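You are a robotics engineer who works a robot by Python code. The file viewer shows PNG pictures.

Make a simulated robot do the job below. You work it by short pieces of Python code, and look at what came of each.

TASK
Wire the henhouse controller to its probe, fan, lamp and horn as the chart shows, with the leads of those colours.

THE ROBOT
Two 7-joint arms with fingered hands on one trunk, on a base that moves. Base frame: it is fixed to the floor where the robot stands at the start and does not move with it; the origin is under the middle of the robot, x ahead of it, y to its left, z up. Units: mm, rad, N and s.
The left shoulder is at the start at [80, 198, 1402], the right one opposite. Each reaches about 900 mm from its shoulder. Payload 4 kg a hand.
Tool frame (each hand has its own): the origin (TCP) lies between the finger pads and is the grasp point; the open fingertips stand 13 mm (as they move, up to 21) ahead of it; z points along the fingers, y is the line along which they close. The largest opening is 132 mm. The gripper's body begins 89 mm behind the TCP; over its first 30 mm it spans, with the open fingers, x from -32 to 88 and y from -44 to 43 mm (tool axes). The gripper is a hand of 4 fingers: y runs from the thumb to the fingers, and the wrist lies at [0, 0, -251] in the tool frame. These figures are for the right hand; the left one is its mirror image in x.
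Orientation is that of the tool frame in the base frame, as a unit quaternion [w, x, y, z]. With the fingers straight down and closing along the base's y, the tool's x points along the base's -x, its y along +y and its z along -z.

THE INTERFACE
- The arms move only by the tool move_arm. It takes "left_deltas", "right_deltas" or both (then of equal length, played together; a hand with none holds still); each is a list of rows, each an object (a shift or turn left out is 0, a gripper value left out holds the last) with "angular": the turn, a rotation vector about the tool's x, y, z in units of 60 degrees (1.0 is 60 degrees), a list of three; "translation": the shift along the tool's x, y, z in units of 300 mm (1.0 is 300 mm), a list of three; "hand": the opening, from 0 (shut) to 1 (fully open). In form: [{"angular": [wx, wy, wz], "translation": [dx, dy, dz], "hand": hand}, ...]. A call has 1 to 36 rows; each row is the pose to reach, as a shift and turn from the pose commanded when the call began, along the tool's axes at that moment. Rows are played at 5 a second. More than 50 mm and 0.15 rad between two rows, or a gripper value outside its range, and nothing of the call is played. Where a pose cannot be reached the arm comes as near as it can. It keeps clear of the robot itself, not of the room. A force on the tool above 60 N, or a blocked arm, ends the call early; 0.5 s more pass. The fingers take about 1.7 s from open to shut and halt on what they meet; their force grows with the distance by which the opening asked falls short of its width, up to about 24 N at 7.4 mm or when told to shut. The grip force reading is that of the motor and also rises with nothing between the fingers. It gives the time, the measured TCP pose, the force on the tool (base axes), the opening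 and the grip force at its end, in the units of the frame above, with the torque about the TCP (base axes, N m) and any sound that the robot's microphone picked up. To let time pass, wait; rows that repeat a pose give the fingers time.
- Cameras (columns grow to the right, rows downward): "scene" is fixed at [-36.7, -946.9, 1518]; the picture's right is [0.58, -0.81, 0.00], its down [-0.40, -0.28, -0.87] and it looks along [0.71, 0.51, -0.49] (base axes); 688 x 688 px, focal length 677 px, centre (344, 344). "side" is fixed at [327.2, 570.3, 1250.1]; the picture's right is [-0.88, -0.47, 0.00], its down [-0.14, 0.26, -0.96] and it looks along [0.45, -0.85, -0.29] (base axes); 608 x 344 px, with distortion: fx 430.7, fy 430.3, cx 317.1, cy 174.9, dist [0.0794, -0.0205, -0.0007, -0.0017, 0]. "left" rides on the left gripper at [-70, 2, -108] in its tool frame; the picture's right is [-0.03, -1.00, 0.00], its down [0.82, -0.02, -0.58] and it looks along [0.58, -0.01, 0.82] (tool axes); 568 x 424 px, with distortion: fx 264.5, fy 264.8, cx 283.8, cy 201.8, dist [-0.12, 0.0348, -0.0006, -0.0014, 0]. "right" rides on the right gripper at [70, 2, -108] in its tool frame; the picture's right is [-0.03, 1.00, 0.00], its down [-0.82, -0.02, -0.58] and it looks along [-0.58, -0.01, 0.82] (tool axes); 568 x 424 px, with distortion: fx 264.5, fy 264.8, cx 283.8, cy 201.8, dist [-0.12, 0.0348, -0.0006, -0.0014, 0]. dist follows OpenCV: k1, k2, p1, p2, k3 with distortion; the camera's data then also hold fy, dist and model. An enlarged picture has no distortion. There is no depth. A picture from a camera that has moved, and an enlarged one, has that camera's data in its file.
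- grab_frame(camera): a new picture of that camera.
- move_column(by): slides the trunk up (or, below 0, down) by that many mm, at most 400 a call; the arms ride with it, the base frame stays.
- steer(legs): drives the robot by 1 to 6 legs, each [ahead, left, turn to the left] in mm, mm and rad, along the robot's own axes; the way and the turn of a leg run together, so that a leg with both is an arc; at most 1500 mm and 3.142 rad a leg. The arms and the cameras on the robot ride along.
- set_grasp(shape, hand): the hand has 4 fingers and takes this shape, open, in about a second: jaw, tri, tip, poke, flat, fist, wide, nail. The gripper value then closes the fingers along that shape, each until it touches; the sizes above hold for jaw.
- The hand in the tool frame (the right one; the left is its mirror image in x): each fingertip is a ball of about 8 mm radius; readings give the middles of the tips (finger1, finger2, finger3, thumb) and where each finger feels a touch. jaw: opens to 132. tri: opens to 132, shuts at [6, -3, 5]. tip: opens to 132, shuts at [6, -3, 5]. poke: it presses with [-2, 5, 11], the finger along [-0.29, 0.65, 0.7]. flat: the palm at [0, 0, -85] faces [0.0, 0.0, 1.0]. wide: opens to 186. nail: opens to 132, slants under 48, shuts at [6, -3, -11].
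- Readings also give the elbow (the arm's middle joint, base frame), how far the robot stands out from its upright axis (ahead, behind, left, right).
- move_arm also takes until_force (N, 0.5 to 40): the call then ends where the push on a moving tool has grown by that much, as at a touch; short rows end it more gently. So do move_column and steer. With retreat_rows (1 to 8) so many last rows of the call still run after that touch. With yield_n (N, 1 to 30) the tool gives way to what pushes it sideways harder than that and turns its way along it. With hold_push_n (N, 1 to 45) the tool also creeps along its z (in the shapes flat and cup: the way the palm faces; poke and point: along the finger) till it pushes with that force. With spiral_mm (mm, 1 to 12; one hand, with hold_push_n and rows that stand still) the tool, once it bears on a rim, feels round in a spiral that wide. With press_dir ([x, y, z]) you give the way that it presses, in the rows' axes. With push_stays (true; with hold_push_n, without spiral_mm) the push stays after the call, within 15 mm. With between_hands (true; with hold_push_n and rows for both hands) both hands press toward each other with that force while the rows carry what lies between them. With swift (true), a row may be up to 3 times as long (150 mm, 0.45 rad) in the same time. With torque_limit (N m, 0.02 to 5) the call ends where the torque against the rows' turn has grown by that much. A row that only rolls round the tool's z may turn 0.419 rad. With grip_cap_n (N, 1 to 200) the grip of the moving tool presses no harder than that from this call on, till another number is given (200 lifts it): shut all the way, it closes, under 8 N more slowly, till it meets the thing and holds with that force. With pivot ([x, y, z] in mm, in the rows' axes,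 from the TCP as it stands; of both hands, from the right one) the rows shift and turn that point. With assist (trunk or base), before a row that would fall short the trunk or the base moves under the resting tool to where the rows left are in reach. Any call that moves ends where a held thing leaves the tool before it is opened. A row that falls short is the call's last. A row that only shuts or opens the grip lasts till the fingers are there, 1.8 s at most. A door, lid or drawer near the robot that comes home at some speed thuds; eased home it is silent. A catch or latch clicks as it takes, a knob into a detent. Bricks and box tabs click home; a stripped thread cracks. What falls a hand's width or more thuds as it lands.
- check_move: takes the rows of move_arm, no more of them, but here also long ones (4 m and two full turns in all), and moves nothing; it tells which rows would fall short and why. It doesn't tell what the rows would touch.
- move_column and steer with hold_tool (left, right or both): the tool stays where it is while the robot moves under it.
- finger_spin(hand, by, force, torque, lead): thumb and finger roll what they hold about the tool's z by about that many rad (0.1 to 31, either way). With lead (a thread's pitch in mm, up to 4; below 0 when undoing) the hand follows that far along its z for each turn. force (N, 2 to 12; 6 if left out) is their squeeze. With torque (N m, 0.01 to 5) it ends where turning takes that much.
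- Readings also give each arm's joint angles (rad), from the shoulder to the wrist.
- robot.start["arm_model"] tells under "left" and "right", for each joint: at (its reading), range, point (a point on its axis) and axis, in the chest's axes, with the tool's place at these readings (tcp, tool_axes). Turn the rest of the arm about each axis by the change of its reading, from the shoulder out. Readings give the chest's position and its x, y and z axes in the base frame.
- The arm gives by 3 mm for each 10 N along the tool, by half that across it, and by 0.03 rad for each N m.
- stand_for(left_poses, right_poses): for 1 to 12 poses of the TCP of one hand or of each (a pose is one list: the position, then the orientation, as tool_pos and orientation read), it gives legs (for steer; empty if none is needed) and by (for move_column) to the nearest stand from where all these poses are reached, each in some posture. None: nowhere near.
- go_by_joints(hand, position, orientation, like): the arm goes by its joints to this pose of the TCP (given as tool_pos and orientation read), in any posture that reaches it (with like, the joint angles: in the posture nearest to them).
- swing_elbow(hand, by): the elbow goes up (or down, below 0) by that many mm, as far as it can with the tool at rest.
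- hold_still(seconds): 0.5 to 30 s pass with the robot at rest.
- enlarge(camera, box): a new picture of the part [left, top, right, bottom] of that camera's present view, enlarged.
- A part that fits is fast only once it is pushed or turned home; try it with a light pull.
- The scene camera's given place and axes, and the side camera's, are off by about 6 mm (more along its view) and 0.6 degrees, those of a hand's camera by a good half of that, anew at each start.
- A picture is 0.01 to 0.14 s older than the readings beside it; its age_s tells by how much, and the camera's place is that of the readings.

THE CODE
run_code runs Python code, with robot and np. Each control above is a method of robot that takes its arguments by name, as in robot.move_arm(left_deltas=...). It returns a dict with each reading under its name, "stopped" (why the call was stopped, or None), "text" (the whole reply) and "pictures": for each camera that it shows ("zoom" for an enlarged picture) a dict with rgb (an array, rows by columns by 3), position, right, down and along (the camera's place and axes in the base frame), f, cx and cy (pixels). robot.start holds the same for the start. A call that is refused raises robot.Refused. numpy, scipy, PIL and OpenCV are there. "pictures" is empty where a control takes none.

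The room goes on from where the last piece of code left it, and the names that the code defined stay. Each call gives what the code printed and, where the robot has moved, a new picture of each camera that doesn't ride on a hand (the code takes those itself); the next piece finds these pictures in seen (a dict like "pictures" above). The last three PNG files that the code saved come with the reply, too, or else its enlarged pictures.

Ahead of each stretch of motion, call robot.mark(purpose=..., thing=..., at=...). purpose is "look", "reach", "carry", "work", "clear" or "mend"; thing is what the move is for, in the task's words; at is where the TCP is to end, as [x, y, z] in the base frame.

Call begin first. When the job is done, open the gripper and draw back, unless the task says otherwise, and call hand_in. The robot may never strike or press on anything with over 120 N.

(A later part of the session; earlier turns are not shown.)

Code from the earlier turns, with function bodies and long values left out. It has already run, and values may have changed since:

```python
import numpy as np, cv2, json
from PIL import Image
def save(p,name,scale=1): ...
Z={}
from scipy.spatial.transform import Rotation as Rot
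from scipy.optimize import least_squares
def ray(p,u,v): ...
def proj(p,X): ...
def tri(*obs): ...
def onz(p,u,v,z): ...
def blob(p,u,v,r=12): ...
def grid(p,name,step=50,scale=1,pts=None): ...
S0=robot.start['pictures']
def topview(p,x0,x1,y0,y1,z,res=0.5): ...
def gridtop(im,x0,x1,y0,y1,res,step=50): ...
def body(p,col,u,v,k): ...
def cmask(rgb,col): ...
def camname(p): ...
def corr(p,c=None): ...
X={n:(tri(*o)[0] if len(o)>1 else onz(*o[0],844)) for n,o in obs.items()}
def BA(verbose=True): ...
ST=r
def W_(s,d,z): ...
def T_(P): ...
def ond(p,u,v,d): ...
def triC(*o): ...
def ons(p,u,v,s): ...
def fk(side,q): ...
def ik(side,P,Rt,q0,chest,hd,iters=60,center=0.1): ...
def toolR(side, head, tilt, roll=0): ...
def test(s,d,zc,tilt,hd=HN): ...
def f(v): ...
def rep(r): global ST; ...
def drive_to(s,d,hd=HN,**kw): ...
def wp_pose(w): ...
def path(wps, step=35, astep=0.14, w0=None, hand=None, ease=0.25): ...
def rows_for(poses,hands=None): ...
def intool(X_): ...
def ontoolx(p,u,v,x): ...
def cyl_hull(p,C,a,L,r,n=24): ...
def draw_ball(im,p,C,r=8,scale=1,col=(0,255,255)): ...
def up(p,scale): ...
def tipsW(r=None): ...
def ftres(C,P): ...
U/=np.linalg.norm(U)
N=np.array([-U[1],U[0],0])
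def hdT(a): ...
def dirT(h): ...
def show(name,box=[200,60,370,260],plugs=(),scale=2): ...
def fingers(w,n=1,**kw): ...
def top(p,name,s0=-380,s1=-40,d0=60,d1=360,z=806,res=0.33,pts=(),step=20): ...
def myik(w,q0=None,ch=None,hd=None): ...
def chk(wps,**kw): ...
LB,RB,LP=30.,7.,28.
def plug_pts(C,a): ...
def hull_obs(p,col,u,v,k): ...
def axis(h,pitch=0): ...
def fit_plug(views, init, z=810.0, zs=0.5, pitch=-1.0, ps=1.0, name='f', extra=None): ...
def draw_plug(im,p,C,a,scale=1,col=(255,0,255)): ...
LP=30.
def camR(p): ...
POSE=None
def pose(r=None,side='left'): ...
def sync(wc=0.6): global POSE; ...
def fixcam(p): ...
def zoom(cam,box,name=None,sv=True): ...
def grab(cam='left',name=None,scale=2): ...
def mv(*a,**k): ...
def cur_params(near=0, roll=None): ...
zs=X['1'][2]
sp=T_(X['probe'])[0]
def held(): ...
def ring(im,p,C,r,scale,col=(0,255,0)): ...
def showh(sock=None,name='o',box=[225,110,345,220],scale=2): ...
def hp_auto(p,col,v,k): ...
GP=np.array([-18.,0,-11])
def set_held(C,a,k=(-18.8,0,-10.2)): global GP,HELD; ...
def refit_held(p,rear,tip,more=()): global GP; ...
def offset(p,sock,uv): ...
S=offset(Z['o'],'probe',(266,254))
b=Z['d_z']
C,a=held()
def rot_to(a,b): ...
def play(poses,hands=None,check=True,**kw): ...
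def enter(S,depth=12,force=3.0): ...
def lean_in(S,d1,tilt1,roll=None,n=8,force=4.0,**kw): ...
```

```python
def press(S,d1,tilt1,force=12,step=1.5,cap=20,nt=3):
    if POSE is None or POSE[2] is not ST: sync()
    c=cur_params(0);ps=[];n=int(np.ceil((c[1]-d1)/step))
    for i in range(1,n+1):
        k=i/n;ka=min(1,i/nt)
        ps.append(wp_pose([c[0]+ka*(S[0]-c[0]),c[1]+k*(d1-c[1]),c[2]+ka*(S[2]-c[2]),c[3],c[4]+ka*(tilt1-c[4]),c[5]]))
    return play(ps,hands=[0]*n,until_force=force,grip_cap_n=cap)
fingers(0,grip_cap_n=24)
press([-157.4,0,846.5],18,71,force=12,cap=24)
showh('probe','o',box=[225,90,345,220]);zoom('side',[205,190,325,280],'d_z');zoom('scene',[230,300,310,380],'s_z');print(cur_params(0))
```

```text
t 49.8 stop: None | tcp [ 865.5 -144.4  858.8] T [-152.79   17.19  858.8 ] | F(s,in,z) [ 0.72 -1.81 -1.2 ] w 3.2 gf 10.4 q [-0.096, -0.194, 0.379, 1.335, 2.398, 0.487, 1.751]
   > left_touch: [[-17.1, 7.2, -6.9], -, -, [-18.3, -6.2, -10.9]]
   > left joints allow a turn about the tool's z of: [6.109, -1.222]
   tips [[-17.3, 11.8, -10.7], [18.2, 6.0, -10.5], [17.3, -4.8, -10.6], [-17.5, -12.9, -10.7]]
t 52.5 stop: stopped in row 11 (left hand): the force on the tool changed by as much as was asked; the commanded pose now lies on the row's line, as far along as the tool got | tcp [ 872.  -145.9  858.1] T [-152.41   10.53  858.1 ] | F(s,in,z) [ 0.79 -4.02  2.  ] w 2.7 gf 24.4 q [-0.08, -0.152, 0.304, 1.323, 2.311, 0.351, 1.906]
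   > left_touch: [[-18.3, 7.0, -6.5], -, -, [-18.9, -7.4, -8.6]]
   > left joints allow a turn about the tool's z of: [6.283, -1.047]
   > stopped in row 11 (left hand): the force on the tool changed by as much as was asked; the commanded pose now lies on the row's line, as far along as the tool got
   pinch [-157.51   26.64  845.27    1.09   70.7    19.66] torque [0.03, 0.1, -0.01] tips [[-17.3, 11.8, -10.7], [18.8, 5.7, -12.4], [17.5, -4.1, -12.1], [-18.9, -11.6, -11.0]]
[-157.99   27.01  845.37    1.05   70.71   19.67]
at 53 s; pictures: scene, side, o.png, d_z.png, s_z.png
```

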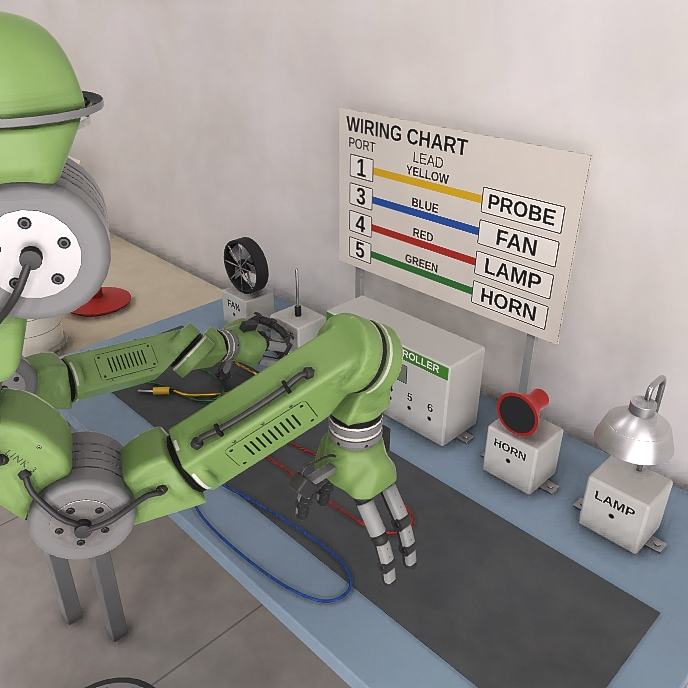

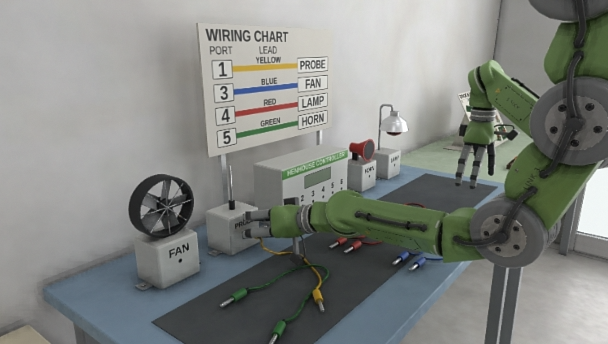

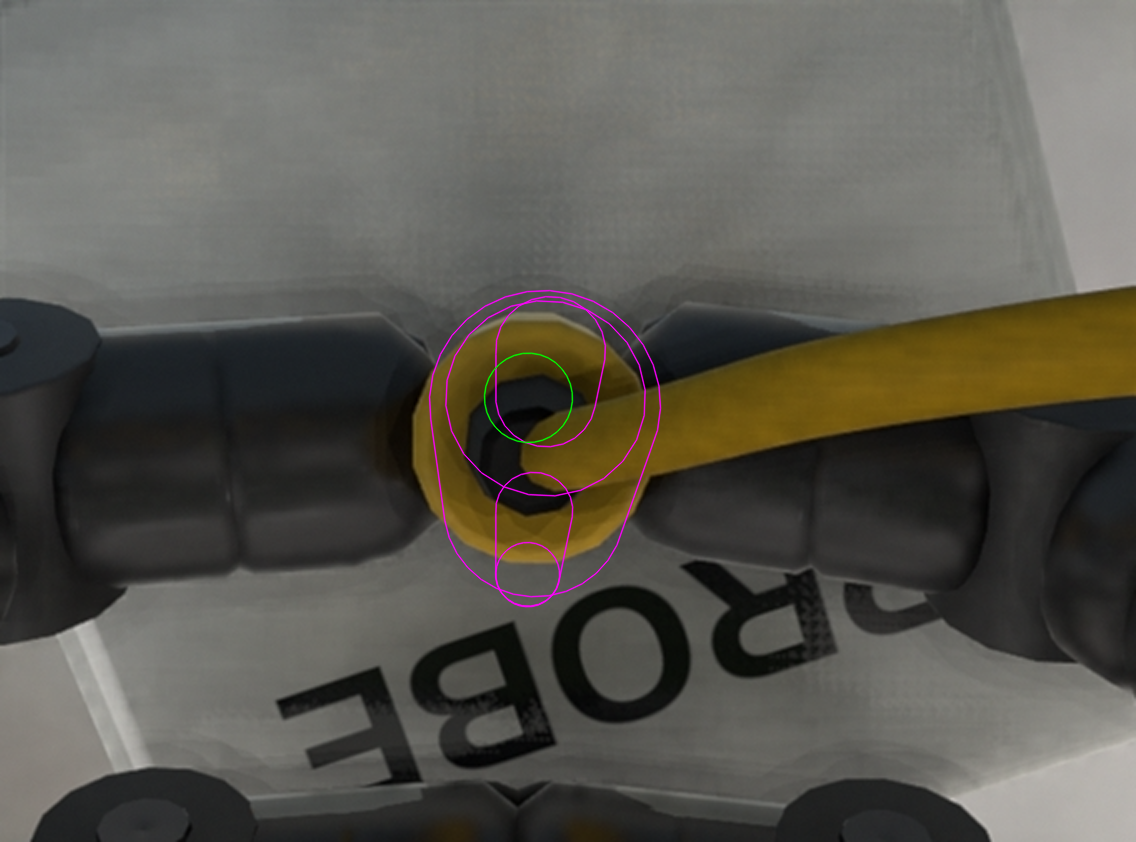

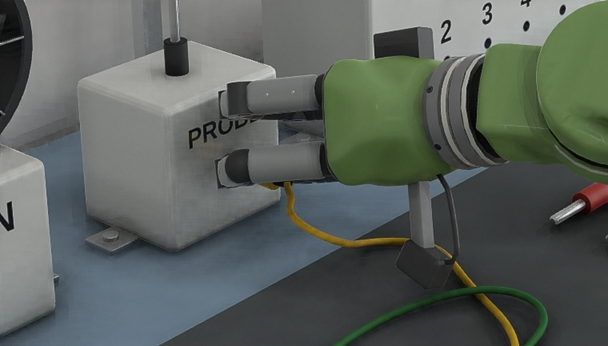

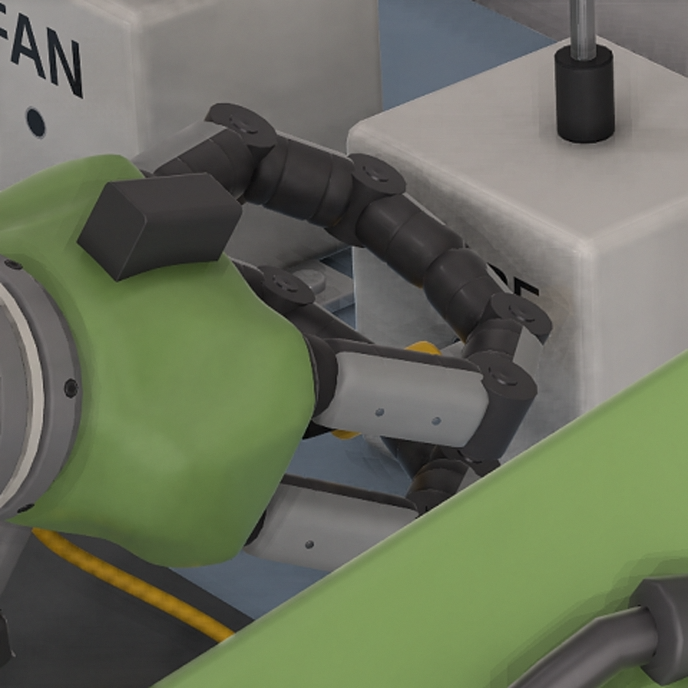

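```python
def gapview(sock,gaps=(0,5),cams=('scene','side'),name='g',half=45):
    ims=[]
    for cam in cams:
        q=corr(S0[cam]);c=proj(q,X[sock]-N*18);r=max(half*q['f']/((X[sock]-q['position'])@q['along']),1)
        H,Wd=S0[cam]['rgb'].shape[:2];ry=max(r,H/12+1);rx=max(r,Wd/12+1)
        p=zoom(cam,[c[0]-rx,c[1]-ry,c[0]+rx,c[1]+ry]);Z['g_'+cam]=p;q=corr(p);c=proj(q,X[sock]-N*18);sc=280/(half*q['f']/((X[sock]-q['position'])@q['along']))
        q2=dict(q);q2['f']=q['f']*sc;q2['cx']=(q['cx']-c[0])*sc+280;q2['cy']=(q['cy']-c[1])*sc+280
        im=cv2.warpAffine(p['rgb'],np.array([[sc,0,280-c[0]*sc],[0,sc,280-c[1]*sc]]),(560,560),flags=cv2.INTER_CUBIC)
        im0=im.copy()
        for gp,col in zip(gaps,[(0,255,0),(255,0,255),(0,255,255)]):
            C=X[sock]-N*(LB/2+gp)
            for h in [cv2.convexHull(proj(q2,plug_pts(C,N)).astype(np.float32))[:,0],cyl_hull(q2,C-N*(LB/2+4.75),N,9.5,3)]:
                cv2.polylines(im,[np.round(h*16).astype(np.int32)],True,col,1,cv2.LINE_AA,4)
        ims.append(np.concatenate([im0,im],0))
    Image.fromarray(np.concatenate(ims,1)).save(name+'.png')
gapview('probe',(0,5))
print(ST['text'])
```

```text
t: 52.5
left_tool_pos: [872.0, -145.9, 858.1]
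left_orientation: [-0.096, 0.794, -0.159, 0.579]
left_ft_force: [-4.1, -0.1, 2.0]
left_wrist_torque: [0.03, 0.1, -0.01]
left_width: 2.7
left_gripper_force: 24.4
left_shape: nail
left_fingertips: [[-17.3, 11.8, -10.7], [18.8, 5.7, -12.4], [17.5, -4.1, -12.1], [-18.9, -11.6, -11.0]]
left_touch: [[-18.3, 7.0, -6.5], -, -, [-18.9, -7.4, -8.6]]
left_joint angles: [-0.08, -0.152, 0.304, 1.323, 2.311, 0.351, 1.906]
left_elbow: [342.6, -64.8, 1001.0]
right_tool_pos: [466.0, -607.2, 912.3]
right_orientation: [0.0, 0.085, 0.996, 0.001]
right_ft_force: [-0.5, -0.3, 0.5]
right_wrist_torque: [0.01, -0.01, -0.02]
right_width: 131.7
right_gripper_force: 0.0
right_shape: jaw
right_fingertips: [[18.0, 74.2, 4.8], [-18.1, 74.1, 4.8], [-17.9, -73.8, 4.8], [17.3, -73.6, 5.1]]
right_joint angles: [0.457, -0.684, 1.063, 1.669, 1.897, 2.806, -0.131]
right_elbow: [234.1, -437.8, 1056.3]
left joints allow a turn about the tool's z of: [6.283, -1.047]
trunk travel left (down, up): [-738.0, 102.0]
robot x, y, heading: [196.5, -234.3, -0.163]
stands out: [659.0, 275.0, 275.0, 403.0]
chest position: [196.6, -237.6, 1329.5]
chest axes: [[0.9859, -0.1675, -0.0002], [0.1675, 0.9859, 0.0004], [0.0001, -0.0004, 1.0]]
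stopped in row 11 (left hand): the force on the tool changed by as much as was asked; the commanded pose now lies on the row's line, as far along as the tool got
at 53 s; pictures: g.png
```

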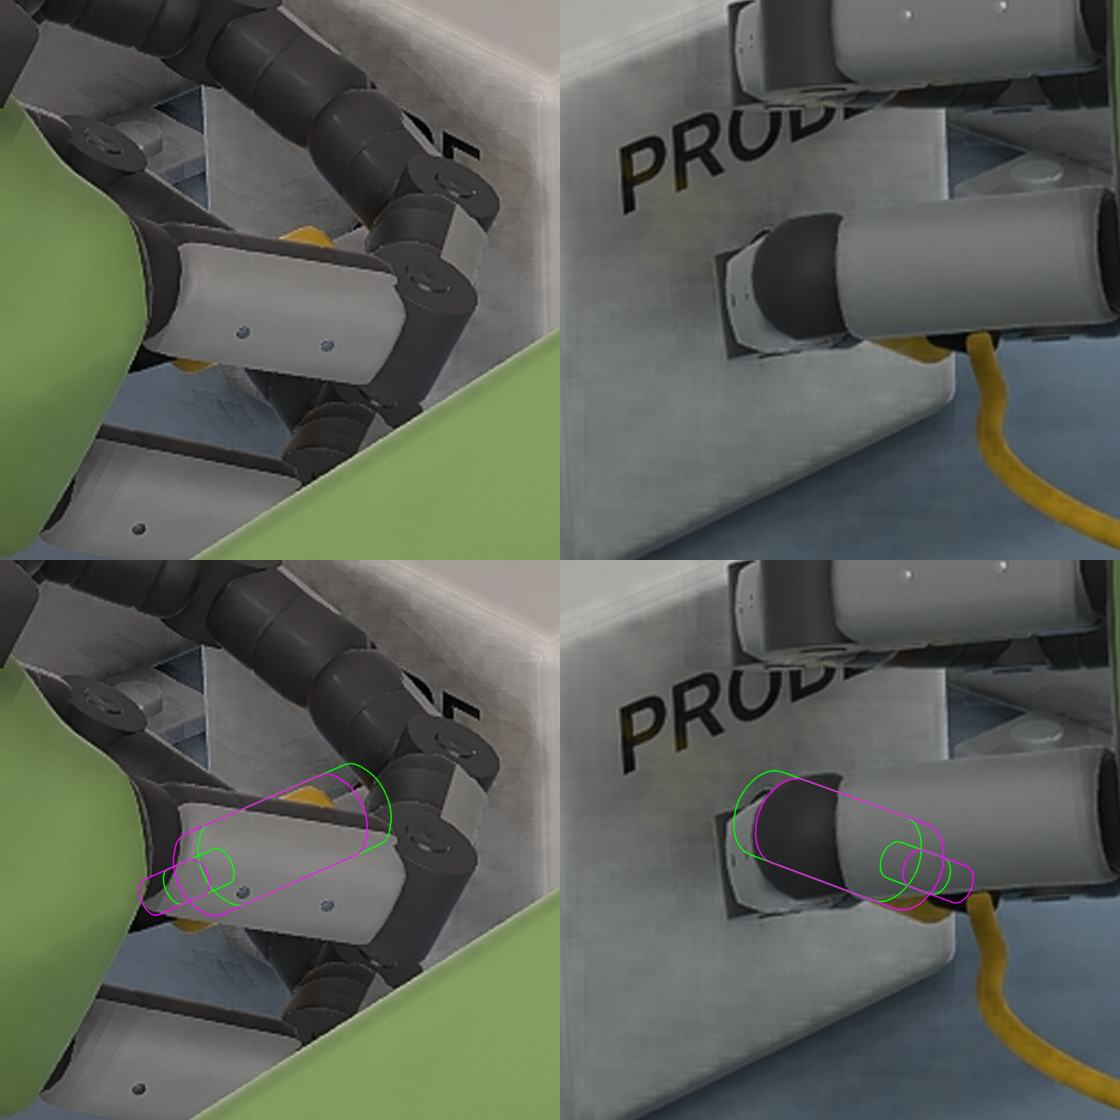

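```python
def push(F,n=8,shift=(0,0,0),**kw):
    if POSE is None or POSE[2] is not ST: sync()
    P,Rm=pose();t=(Rm.T@(U*shift[0]-N*shift[1]+np.array([0,0,shift[2]]))/300).tolist()
    r=rep(robot.move_arm(left_deltas=[{'translation':t}]*n,hold_push_n=F,press_dir=(Rm.T@N).tolist(),**kw))
    print('   pinch',cur_params(0),'torque',r['left_wrist_torque'],'tips',r['left_fingertips']);return r
push(18,8,(0.3,0,0.7))
showh('probe','o',box=[225,90,345,220]);print(cur_params(0));gapview('probe',(0,5,10))
```

```text
t 54.6 stop: None | tcp [ 878.6 -146.1  857.8] T [-153.32    3.99  857.8 ] | F(s,in,z) [  1.38 -14.58   0.2 ] w 3.5 gf 23.9 q [-0.077, -0.115, 0.284, 1.297, 2.29, 0.337, 1.936]
   > left_touch: [[-17.3, 6.8, -6.0], -, -, [-17.7, -7.3, -7.9]]
   > left joints allow a turn about the tool's z of: [6.283, -1.047]
   pinch [-158.5    20.02  844.9     1.05   71.01   19.76] torque [0.02, 0.12, -0.05] tips [[-17.3, 11.8, -10.7], [18.8, 5.7, -12.4], [17.5, -4.1, -12.1], [-18.9, -11.7, -11.0]]
[-157.75   19.54  844.29    1.09   71.12   19.7 ]
at 55 s; pictures: scene, side, o.png, g.png
```

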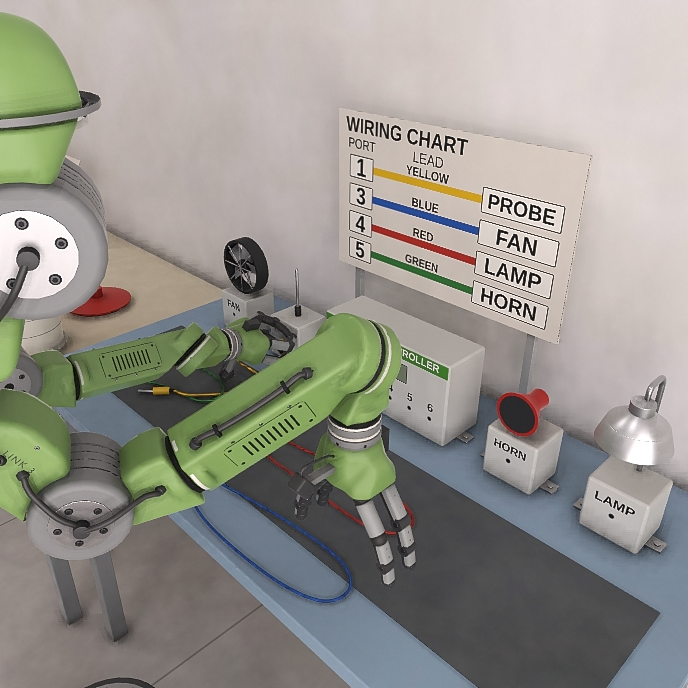

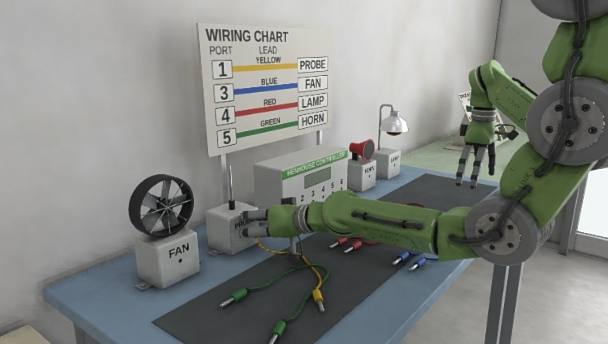

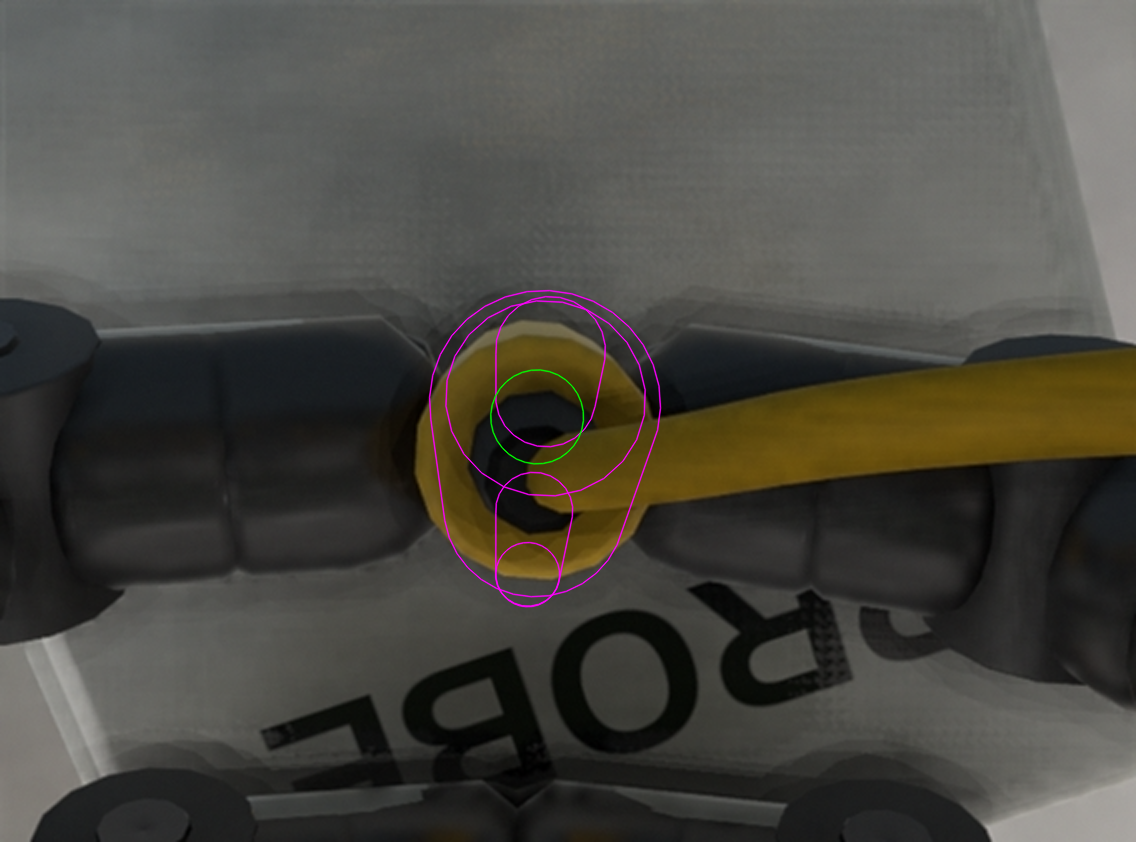

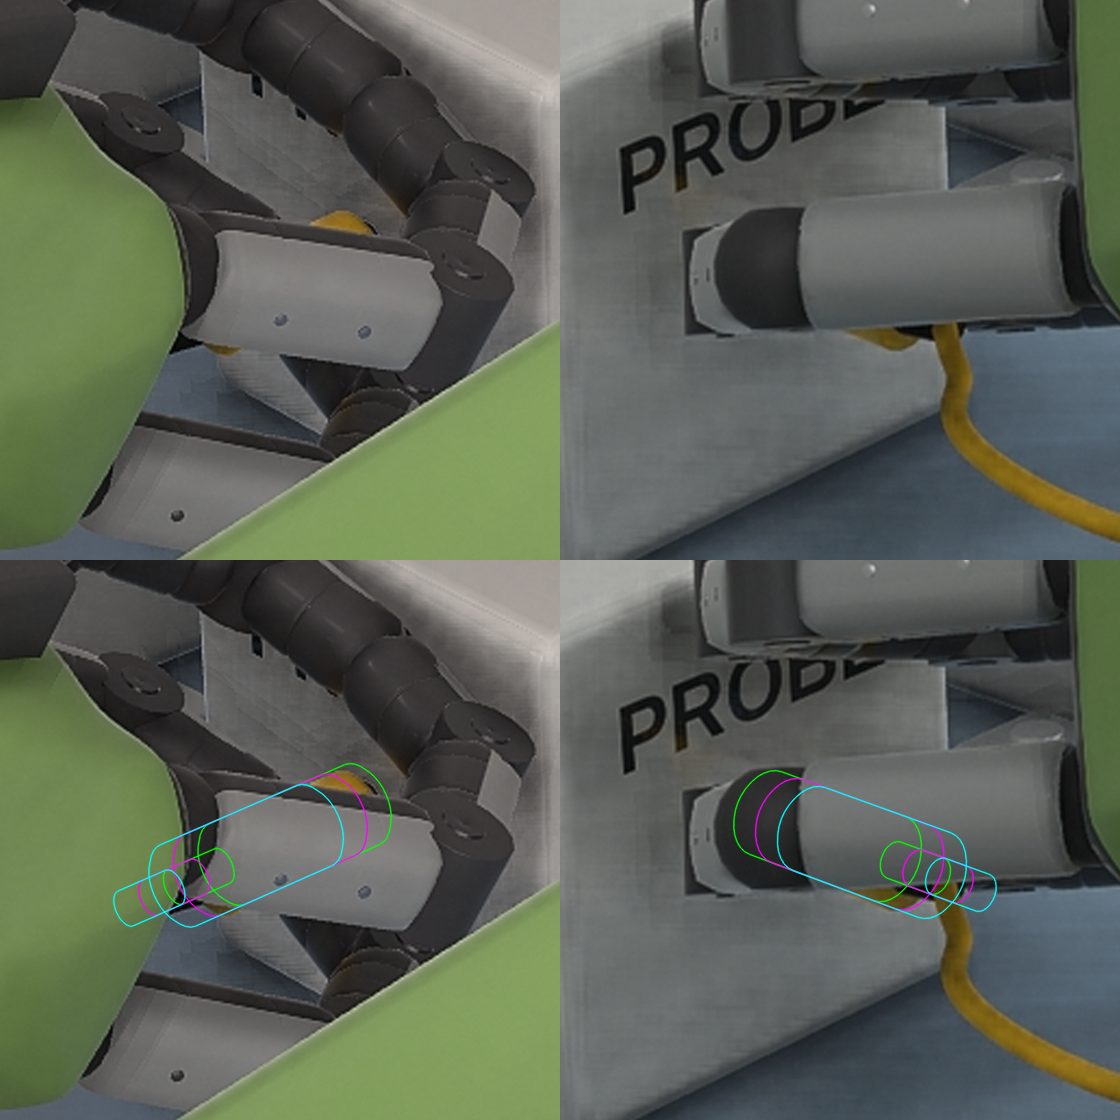

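```python
push(20,6,(0.3,0,0.5))
showh('probe','o',box=[225,90,345,220]);print(cur_params(0));gapview('probe',(0,3))
```

```text
t 56.0 stop: None | tcp [ 878.9 -146.2  857.8] T [-153.28    3.68  857.8 ] | F(s,in,z) [  0.27 -19.33  -1.4 ] w 3.5 gf 24.0 q [-0.077, -0.112, 0.283, 1.292, 2.292, 0.333, 1.934]
   > left_touch: [[-17.1, 5.9, -6.0], -, -, [-18.3, -7.3, -8.4]]
   > left joints allow a turn about the tool's z of: [6.283, -1.047]
   pinch [-158.45   19.68  844.86    1.     71.11   19.66] torque [0.02, -0.02, -0.09] tips [[-17.3, 11.8, -10.7], [18.8, 5.7, -12.4], [17.5, -4.1, -12.1], [-18.9, -11.7, -11.0]]
[-157.74   19.24  844.29    1.03   71.17   19.67]
at 56 s; pictures: scene, side, o.png, g.png
```

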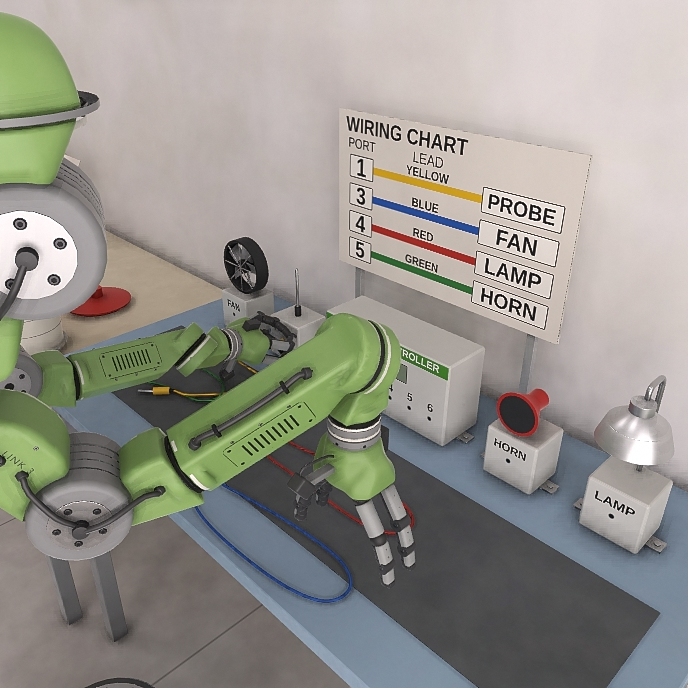

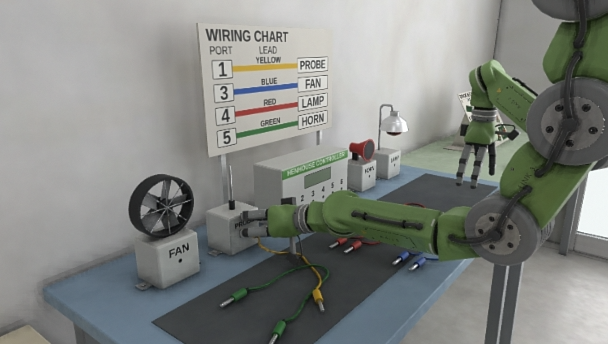

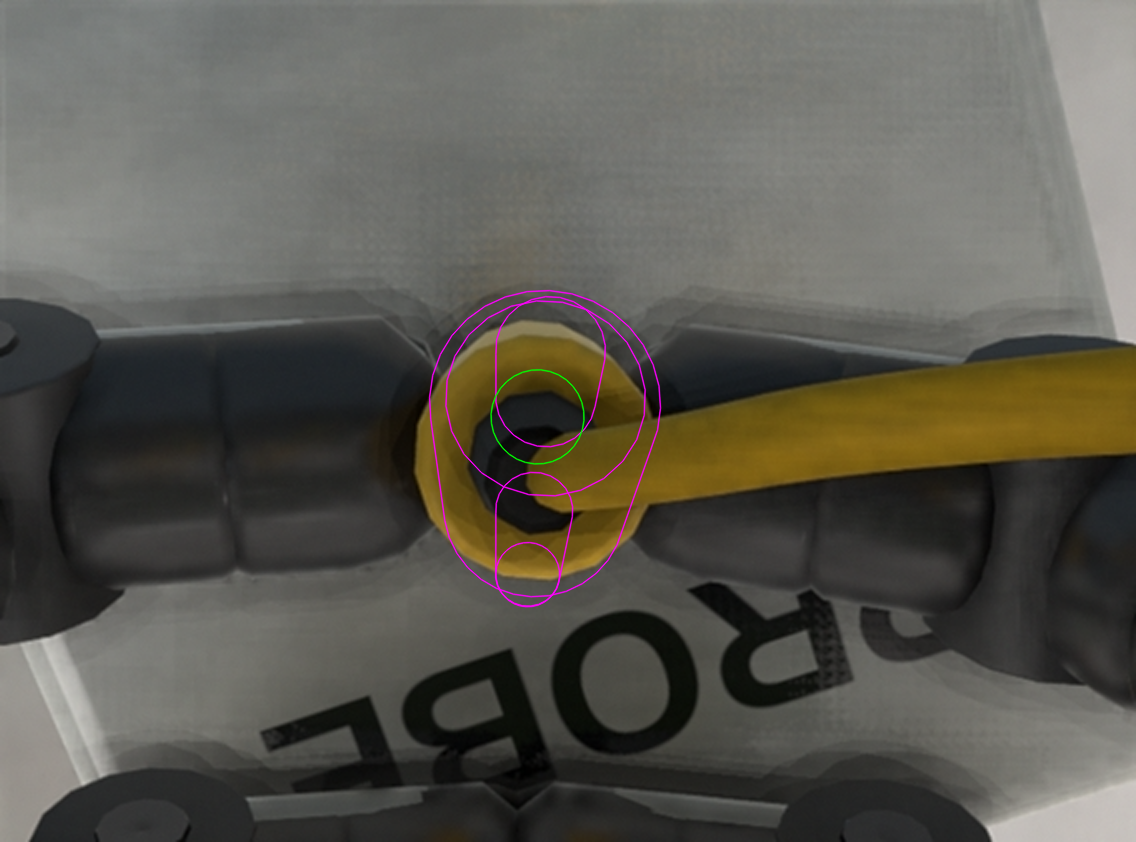

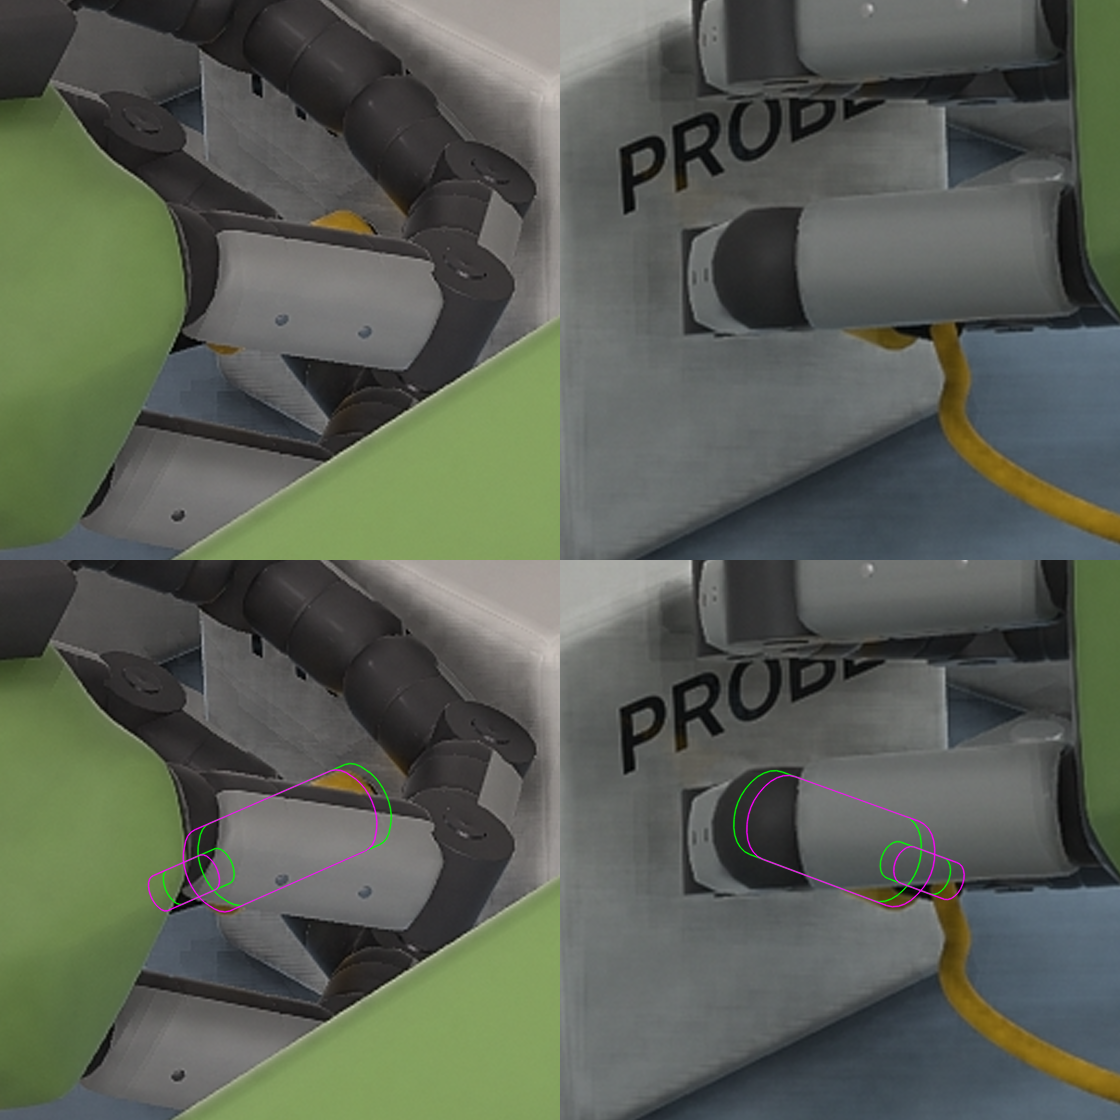

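```python
def shift(v,n=1,hands=None,**kw):
    # plain shift (s,d,z) from the commanded pose, in n rows
    P,Rm=pose();t=Rm.T@(U*v[0]-N*v[1]+np.array([0,0,v[2]]))/300
    rows=[{'translation':(t*(i+1)/n).tolist()} for i in range(n)]
    if hands is not None:
        for r_,h_ in zip(rows,hands): r_['hand']=h_/132
    r=rep(robot.move_arm(left_deltas=rows,**kw));print('   pinch',cur_params(0),'torque',r['left_wrist_torque'],'tips',r['left_fingertips']);return r
robot.mark(purpose='mend',thing='yellow plug in the probe socket (grip slid forward)',at=(pose()[0]-N*9).tolist())
shift((0,10,0.8),3,hands=[20,20,20])
showh('probe','o',box=[225,90,345,220]);print(cur_params(0));gapview('probe',(0,3))
```

```text
t 57.1 stop: None | tcp [ 880.9 -147.5  860. ] T [-152.33    1.49  860.  ] | F(s,in,z) [-0.59 -4.26  0.4 ] w 17.6 gf 0.2 q [-0.079, -0.12, 0.283, 1.309, 2.281, 0.333, 1.948]
   > left_touch: [-, [23.4, 18.5, -5.2], [23.3, -9.4, -5.1], -]
   > left joints allow a turn about the tool's z of: [6.283, -1.047]
   pinch [-157.46   17.4   846.94    1.34   71.59   19.66] torque [-0.04, -0.06, -0.09] tips [[-17.8, 18.9, -11.0], [17.6, 15.4, -12.2], [18.3, -15.2, -11.9], [-17.8, -18.3, -10.8]]
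[-156.91   18.56  847.2     1.27   71.62   19.65]
at 57 s; pictures: scene, side, o.png, g.png
```

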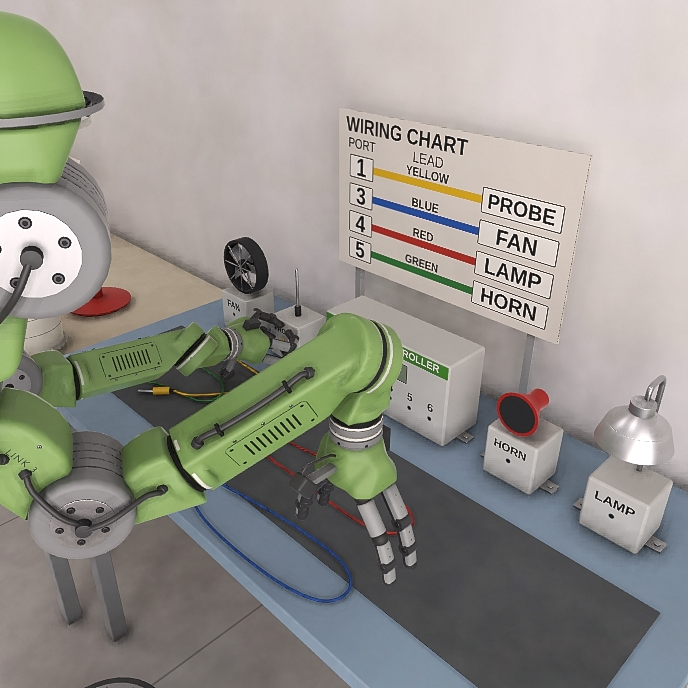

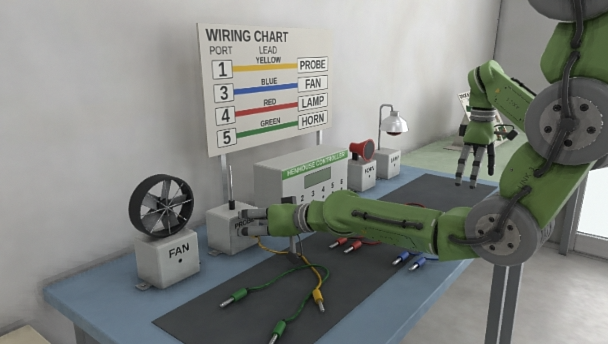

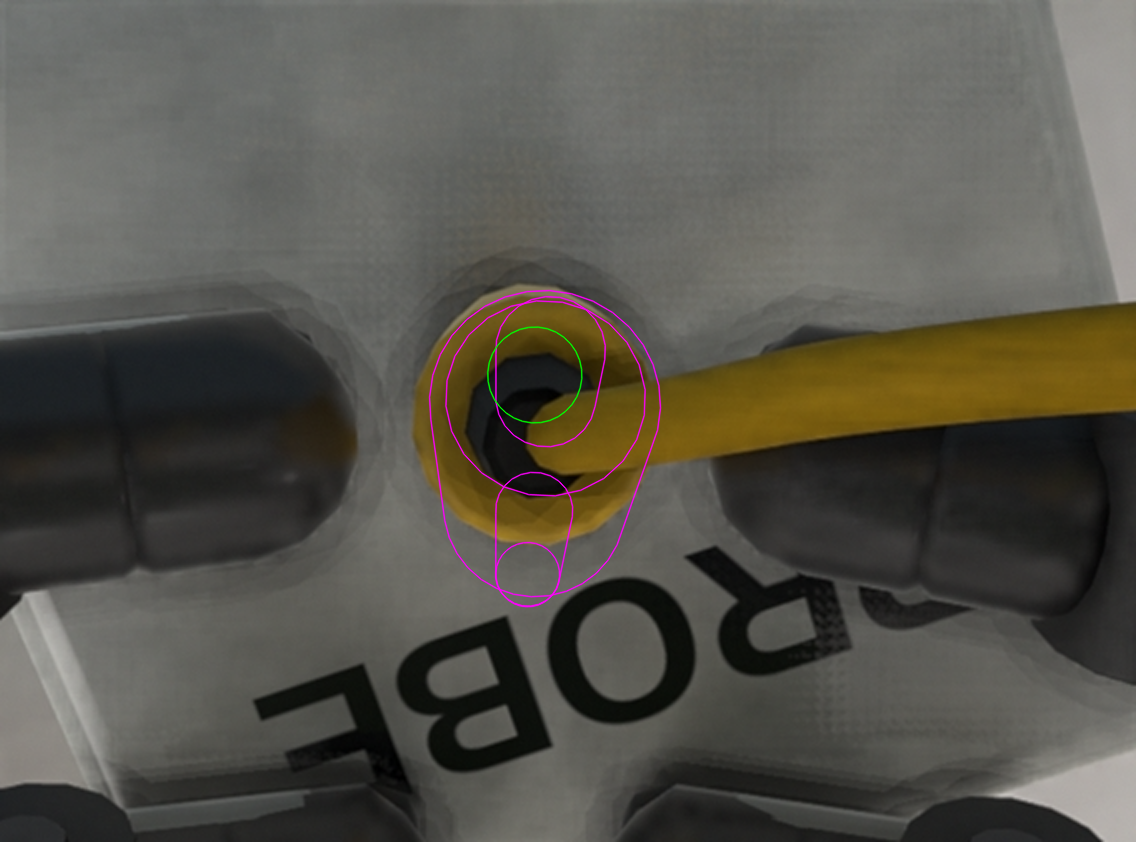

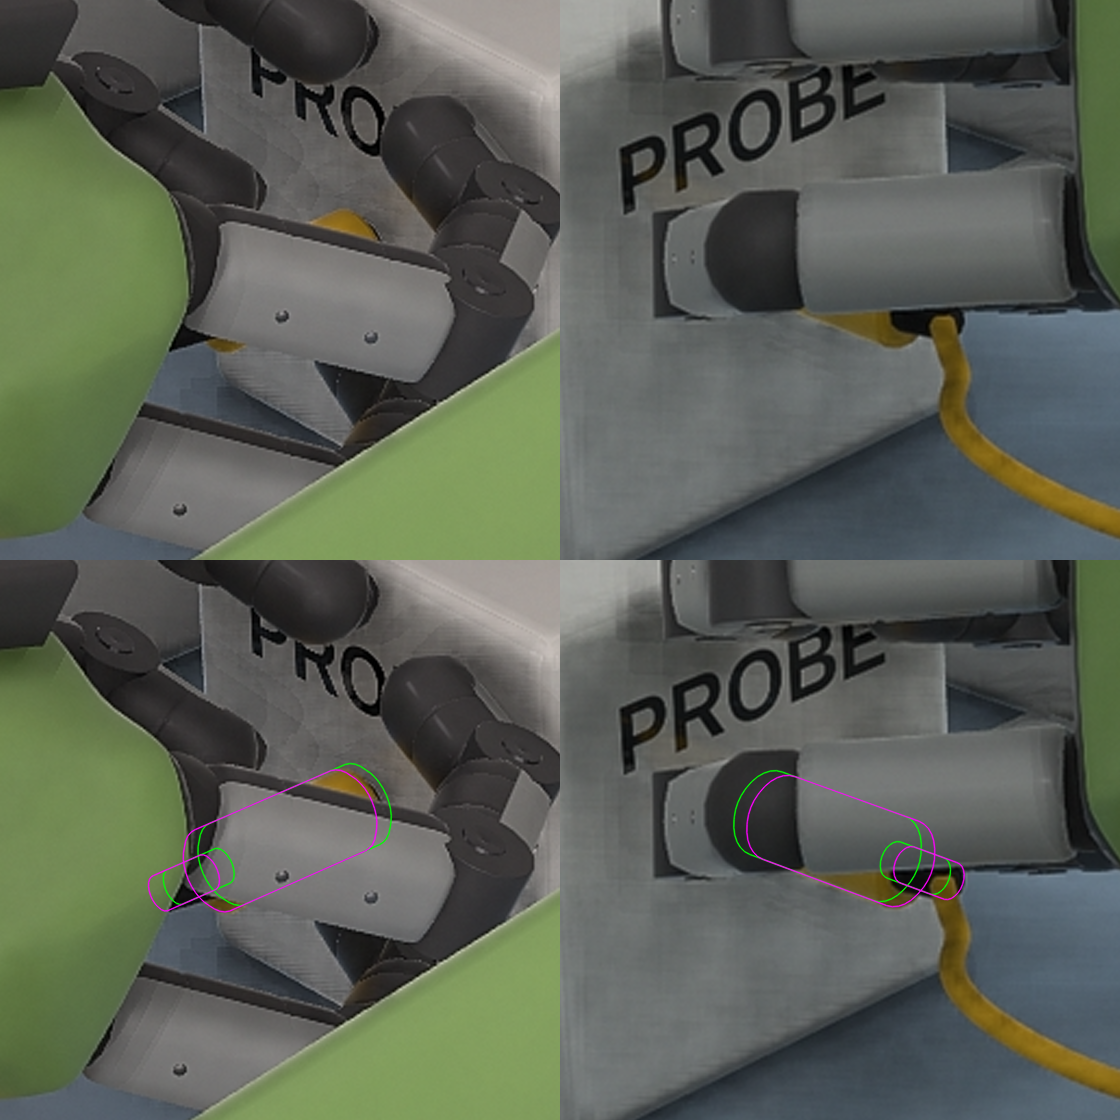

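```python
shift((-0.3,13,-0.8),2)
sync();print(cur_params(0))
fingers(0,grip_cap_n=24)
showh('probe','o0',box=[225,90,345,220])
robot.mark(purpose='work',thing='yellow plug into the probe socket',at=(pose()[0]+N*3).tolist())
push(20,9)
showh('probe','o',box=[225,90,345,220]);print(cur_params(0));gapview('probe',(0,3))
```

```text
t 58.0 stop: None | tcp [ 867.7 -144.5  859.4] T [-153.06   15.    859.4 ] | F(s,in,z) [-0.43  0.74 -0.9 ] w 22.1 gf 0.1 q [-0.08, -0.168, 0.295, 1.347, 2.288, 0.34, 1.936]
   > left joints allow a turn about the tool's z of: [6.283, -1.047]
   pinch [-158.21   30.95  846.38    1.15   71.39   19.61] torque [0.0, -0.03, -0.01] tips [[-18.2, 18.5, -11.5], [18.1, 19.6, -10.1], [18.6, -19.4, -10.0], [-17.8, -17.7, -10.7]]
[-158.22   30.69  847.16    1.17   71.41   19.69]
t 59.1 stop: None | tcp [ 868.2 -144.7  859. ] T [-152.95   14.48  859.  ] | F(s,in,z) [0.98 0.78 0.7 ] w 6.4 gf 21.2 q [-0.08, -0.166, 0.295, 1.347, 2.286, 0.34, 1.937]
   > left_touch: [[-18.4, 6.8, -9.9], -, -, [-18.9, -6.8, -10.9]]
   > left joints allow a turn about the tool's z of: [6.283, -1.047]
   tips [[-17.8, 14.6, -11.0], [18.2, 7.0, -11.7], [18.5, -6.1, -10.5], [-18.1, -13.8, -10.9]]
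t 61.2 stop: None | tcp [ 874.4 -146.3  858.3] T [-152.42    8.1   858.3 ] | F(s,in,z) [  0.81 -18.33   4.2 ] w 6.1 gf 23.8 q [-0.08, -0.134, 0.298, 1.306, 2.306, 0.354, 1.909]
   > left_touch: [[-17.3, 7.1, -6.1], -, -, [-17.9, -7.5, -8.7]]
   > left joints allow a turn about the tool's z of: [6.283, -1.047]
   > heard: snap
   pinch [-157.51   24.25  845.52    1.13   70.54   19.74] torque [0.09, 0.35, 0.06] tips [[-17.9, 13.3, -12.3], [18.1, 6.1, -12.5], [18.4, -5.6, -13.0], [-18.8, -12.0, -13.1]]
[-158.07   24.1   846.02    1.09   70.62   19.74]
at 61 s; pictures: scene, side, o0.png, o.png, g.png
```

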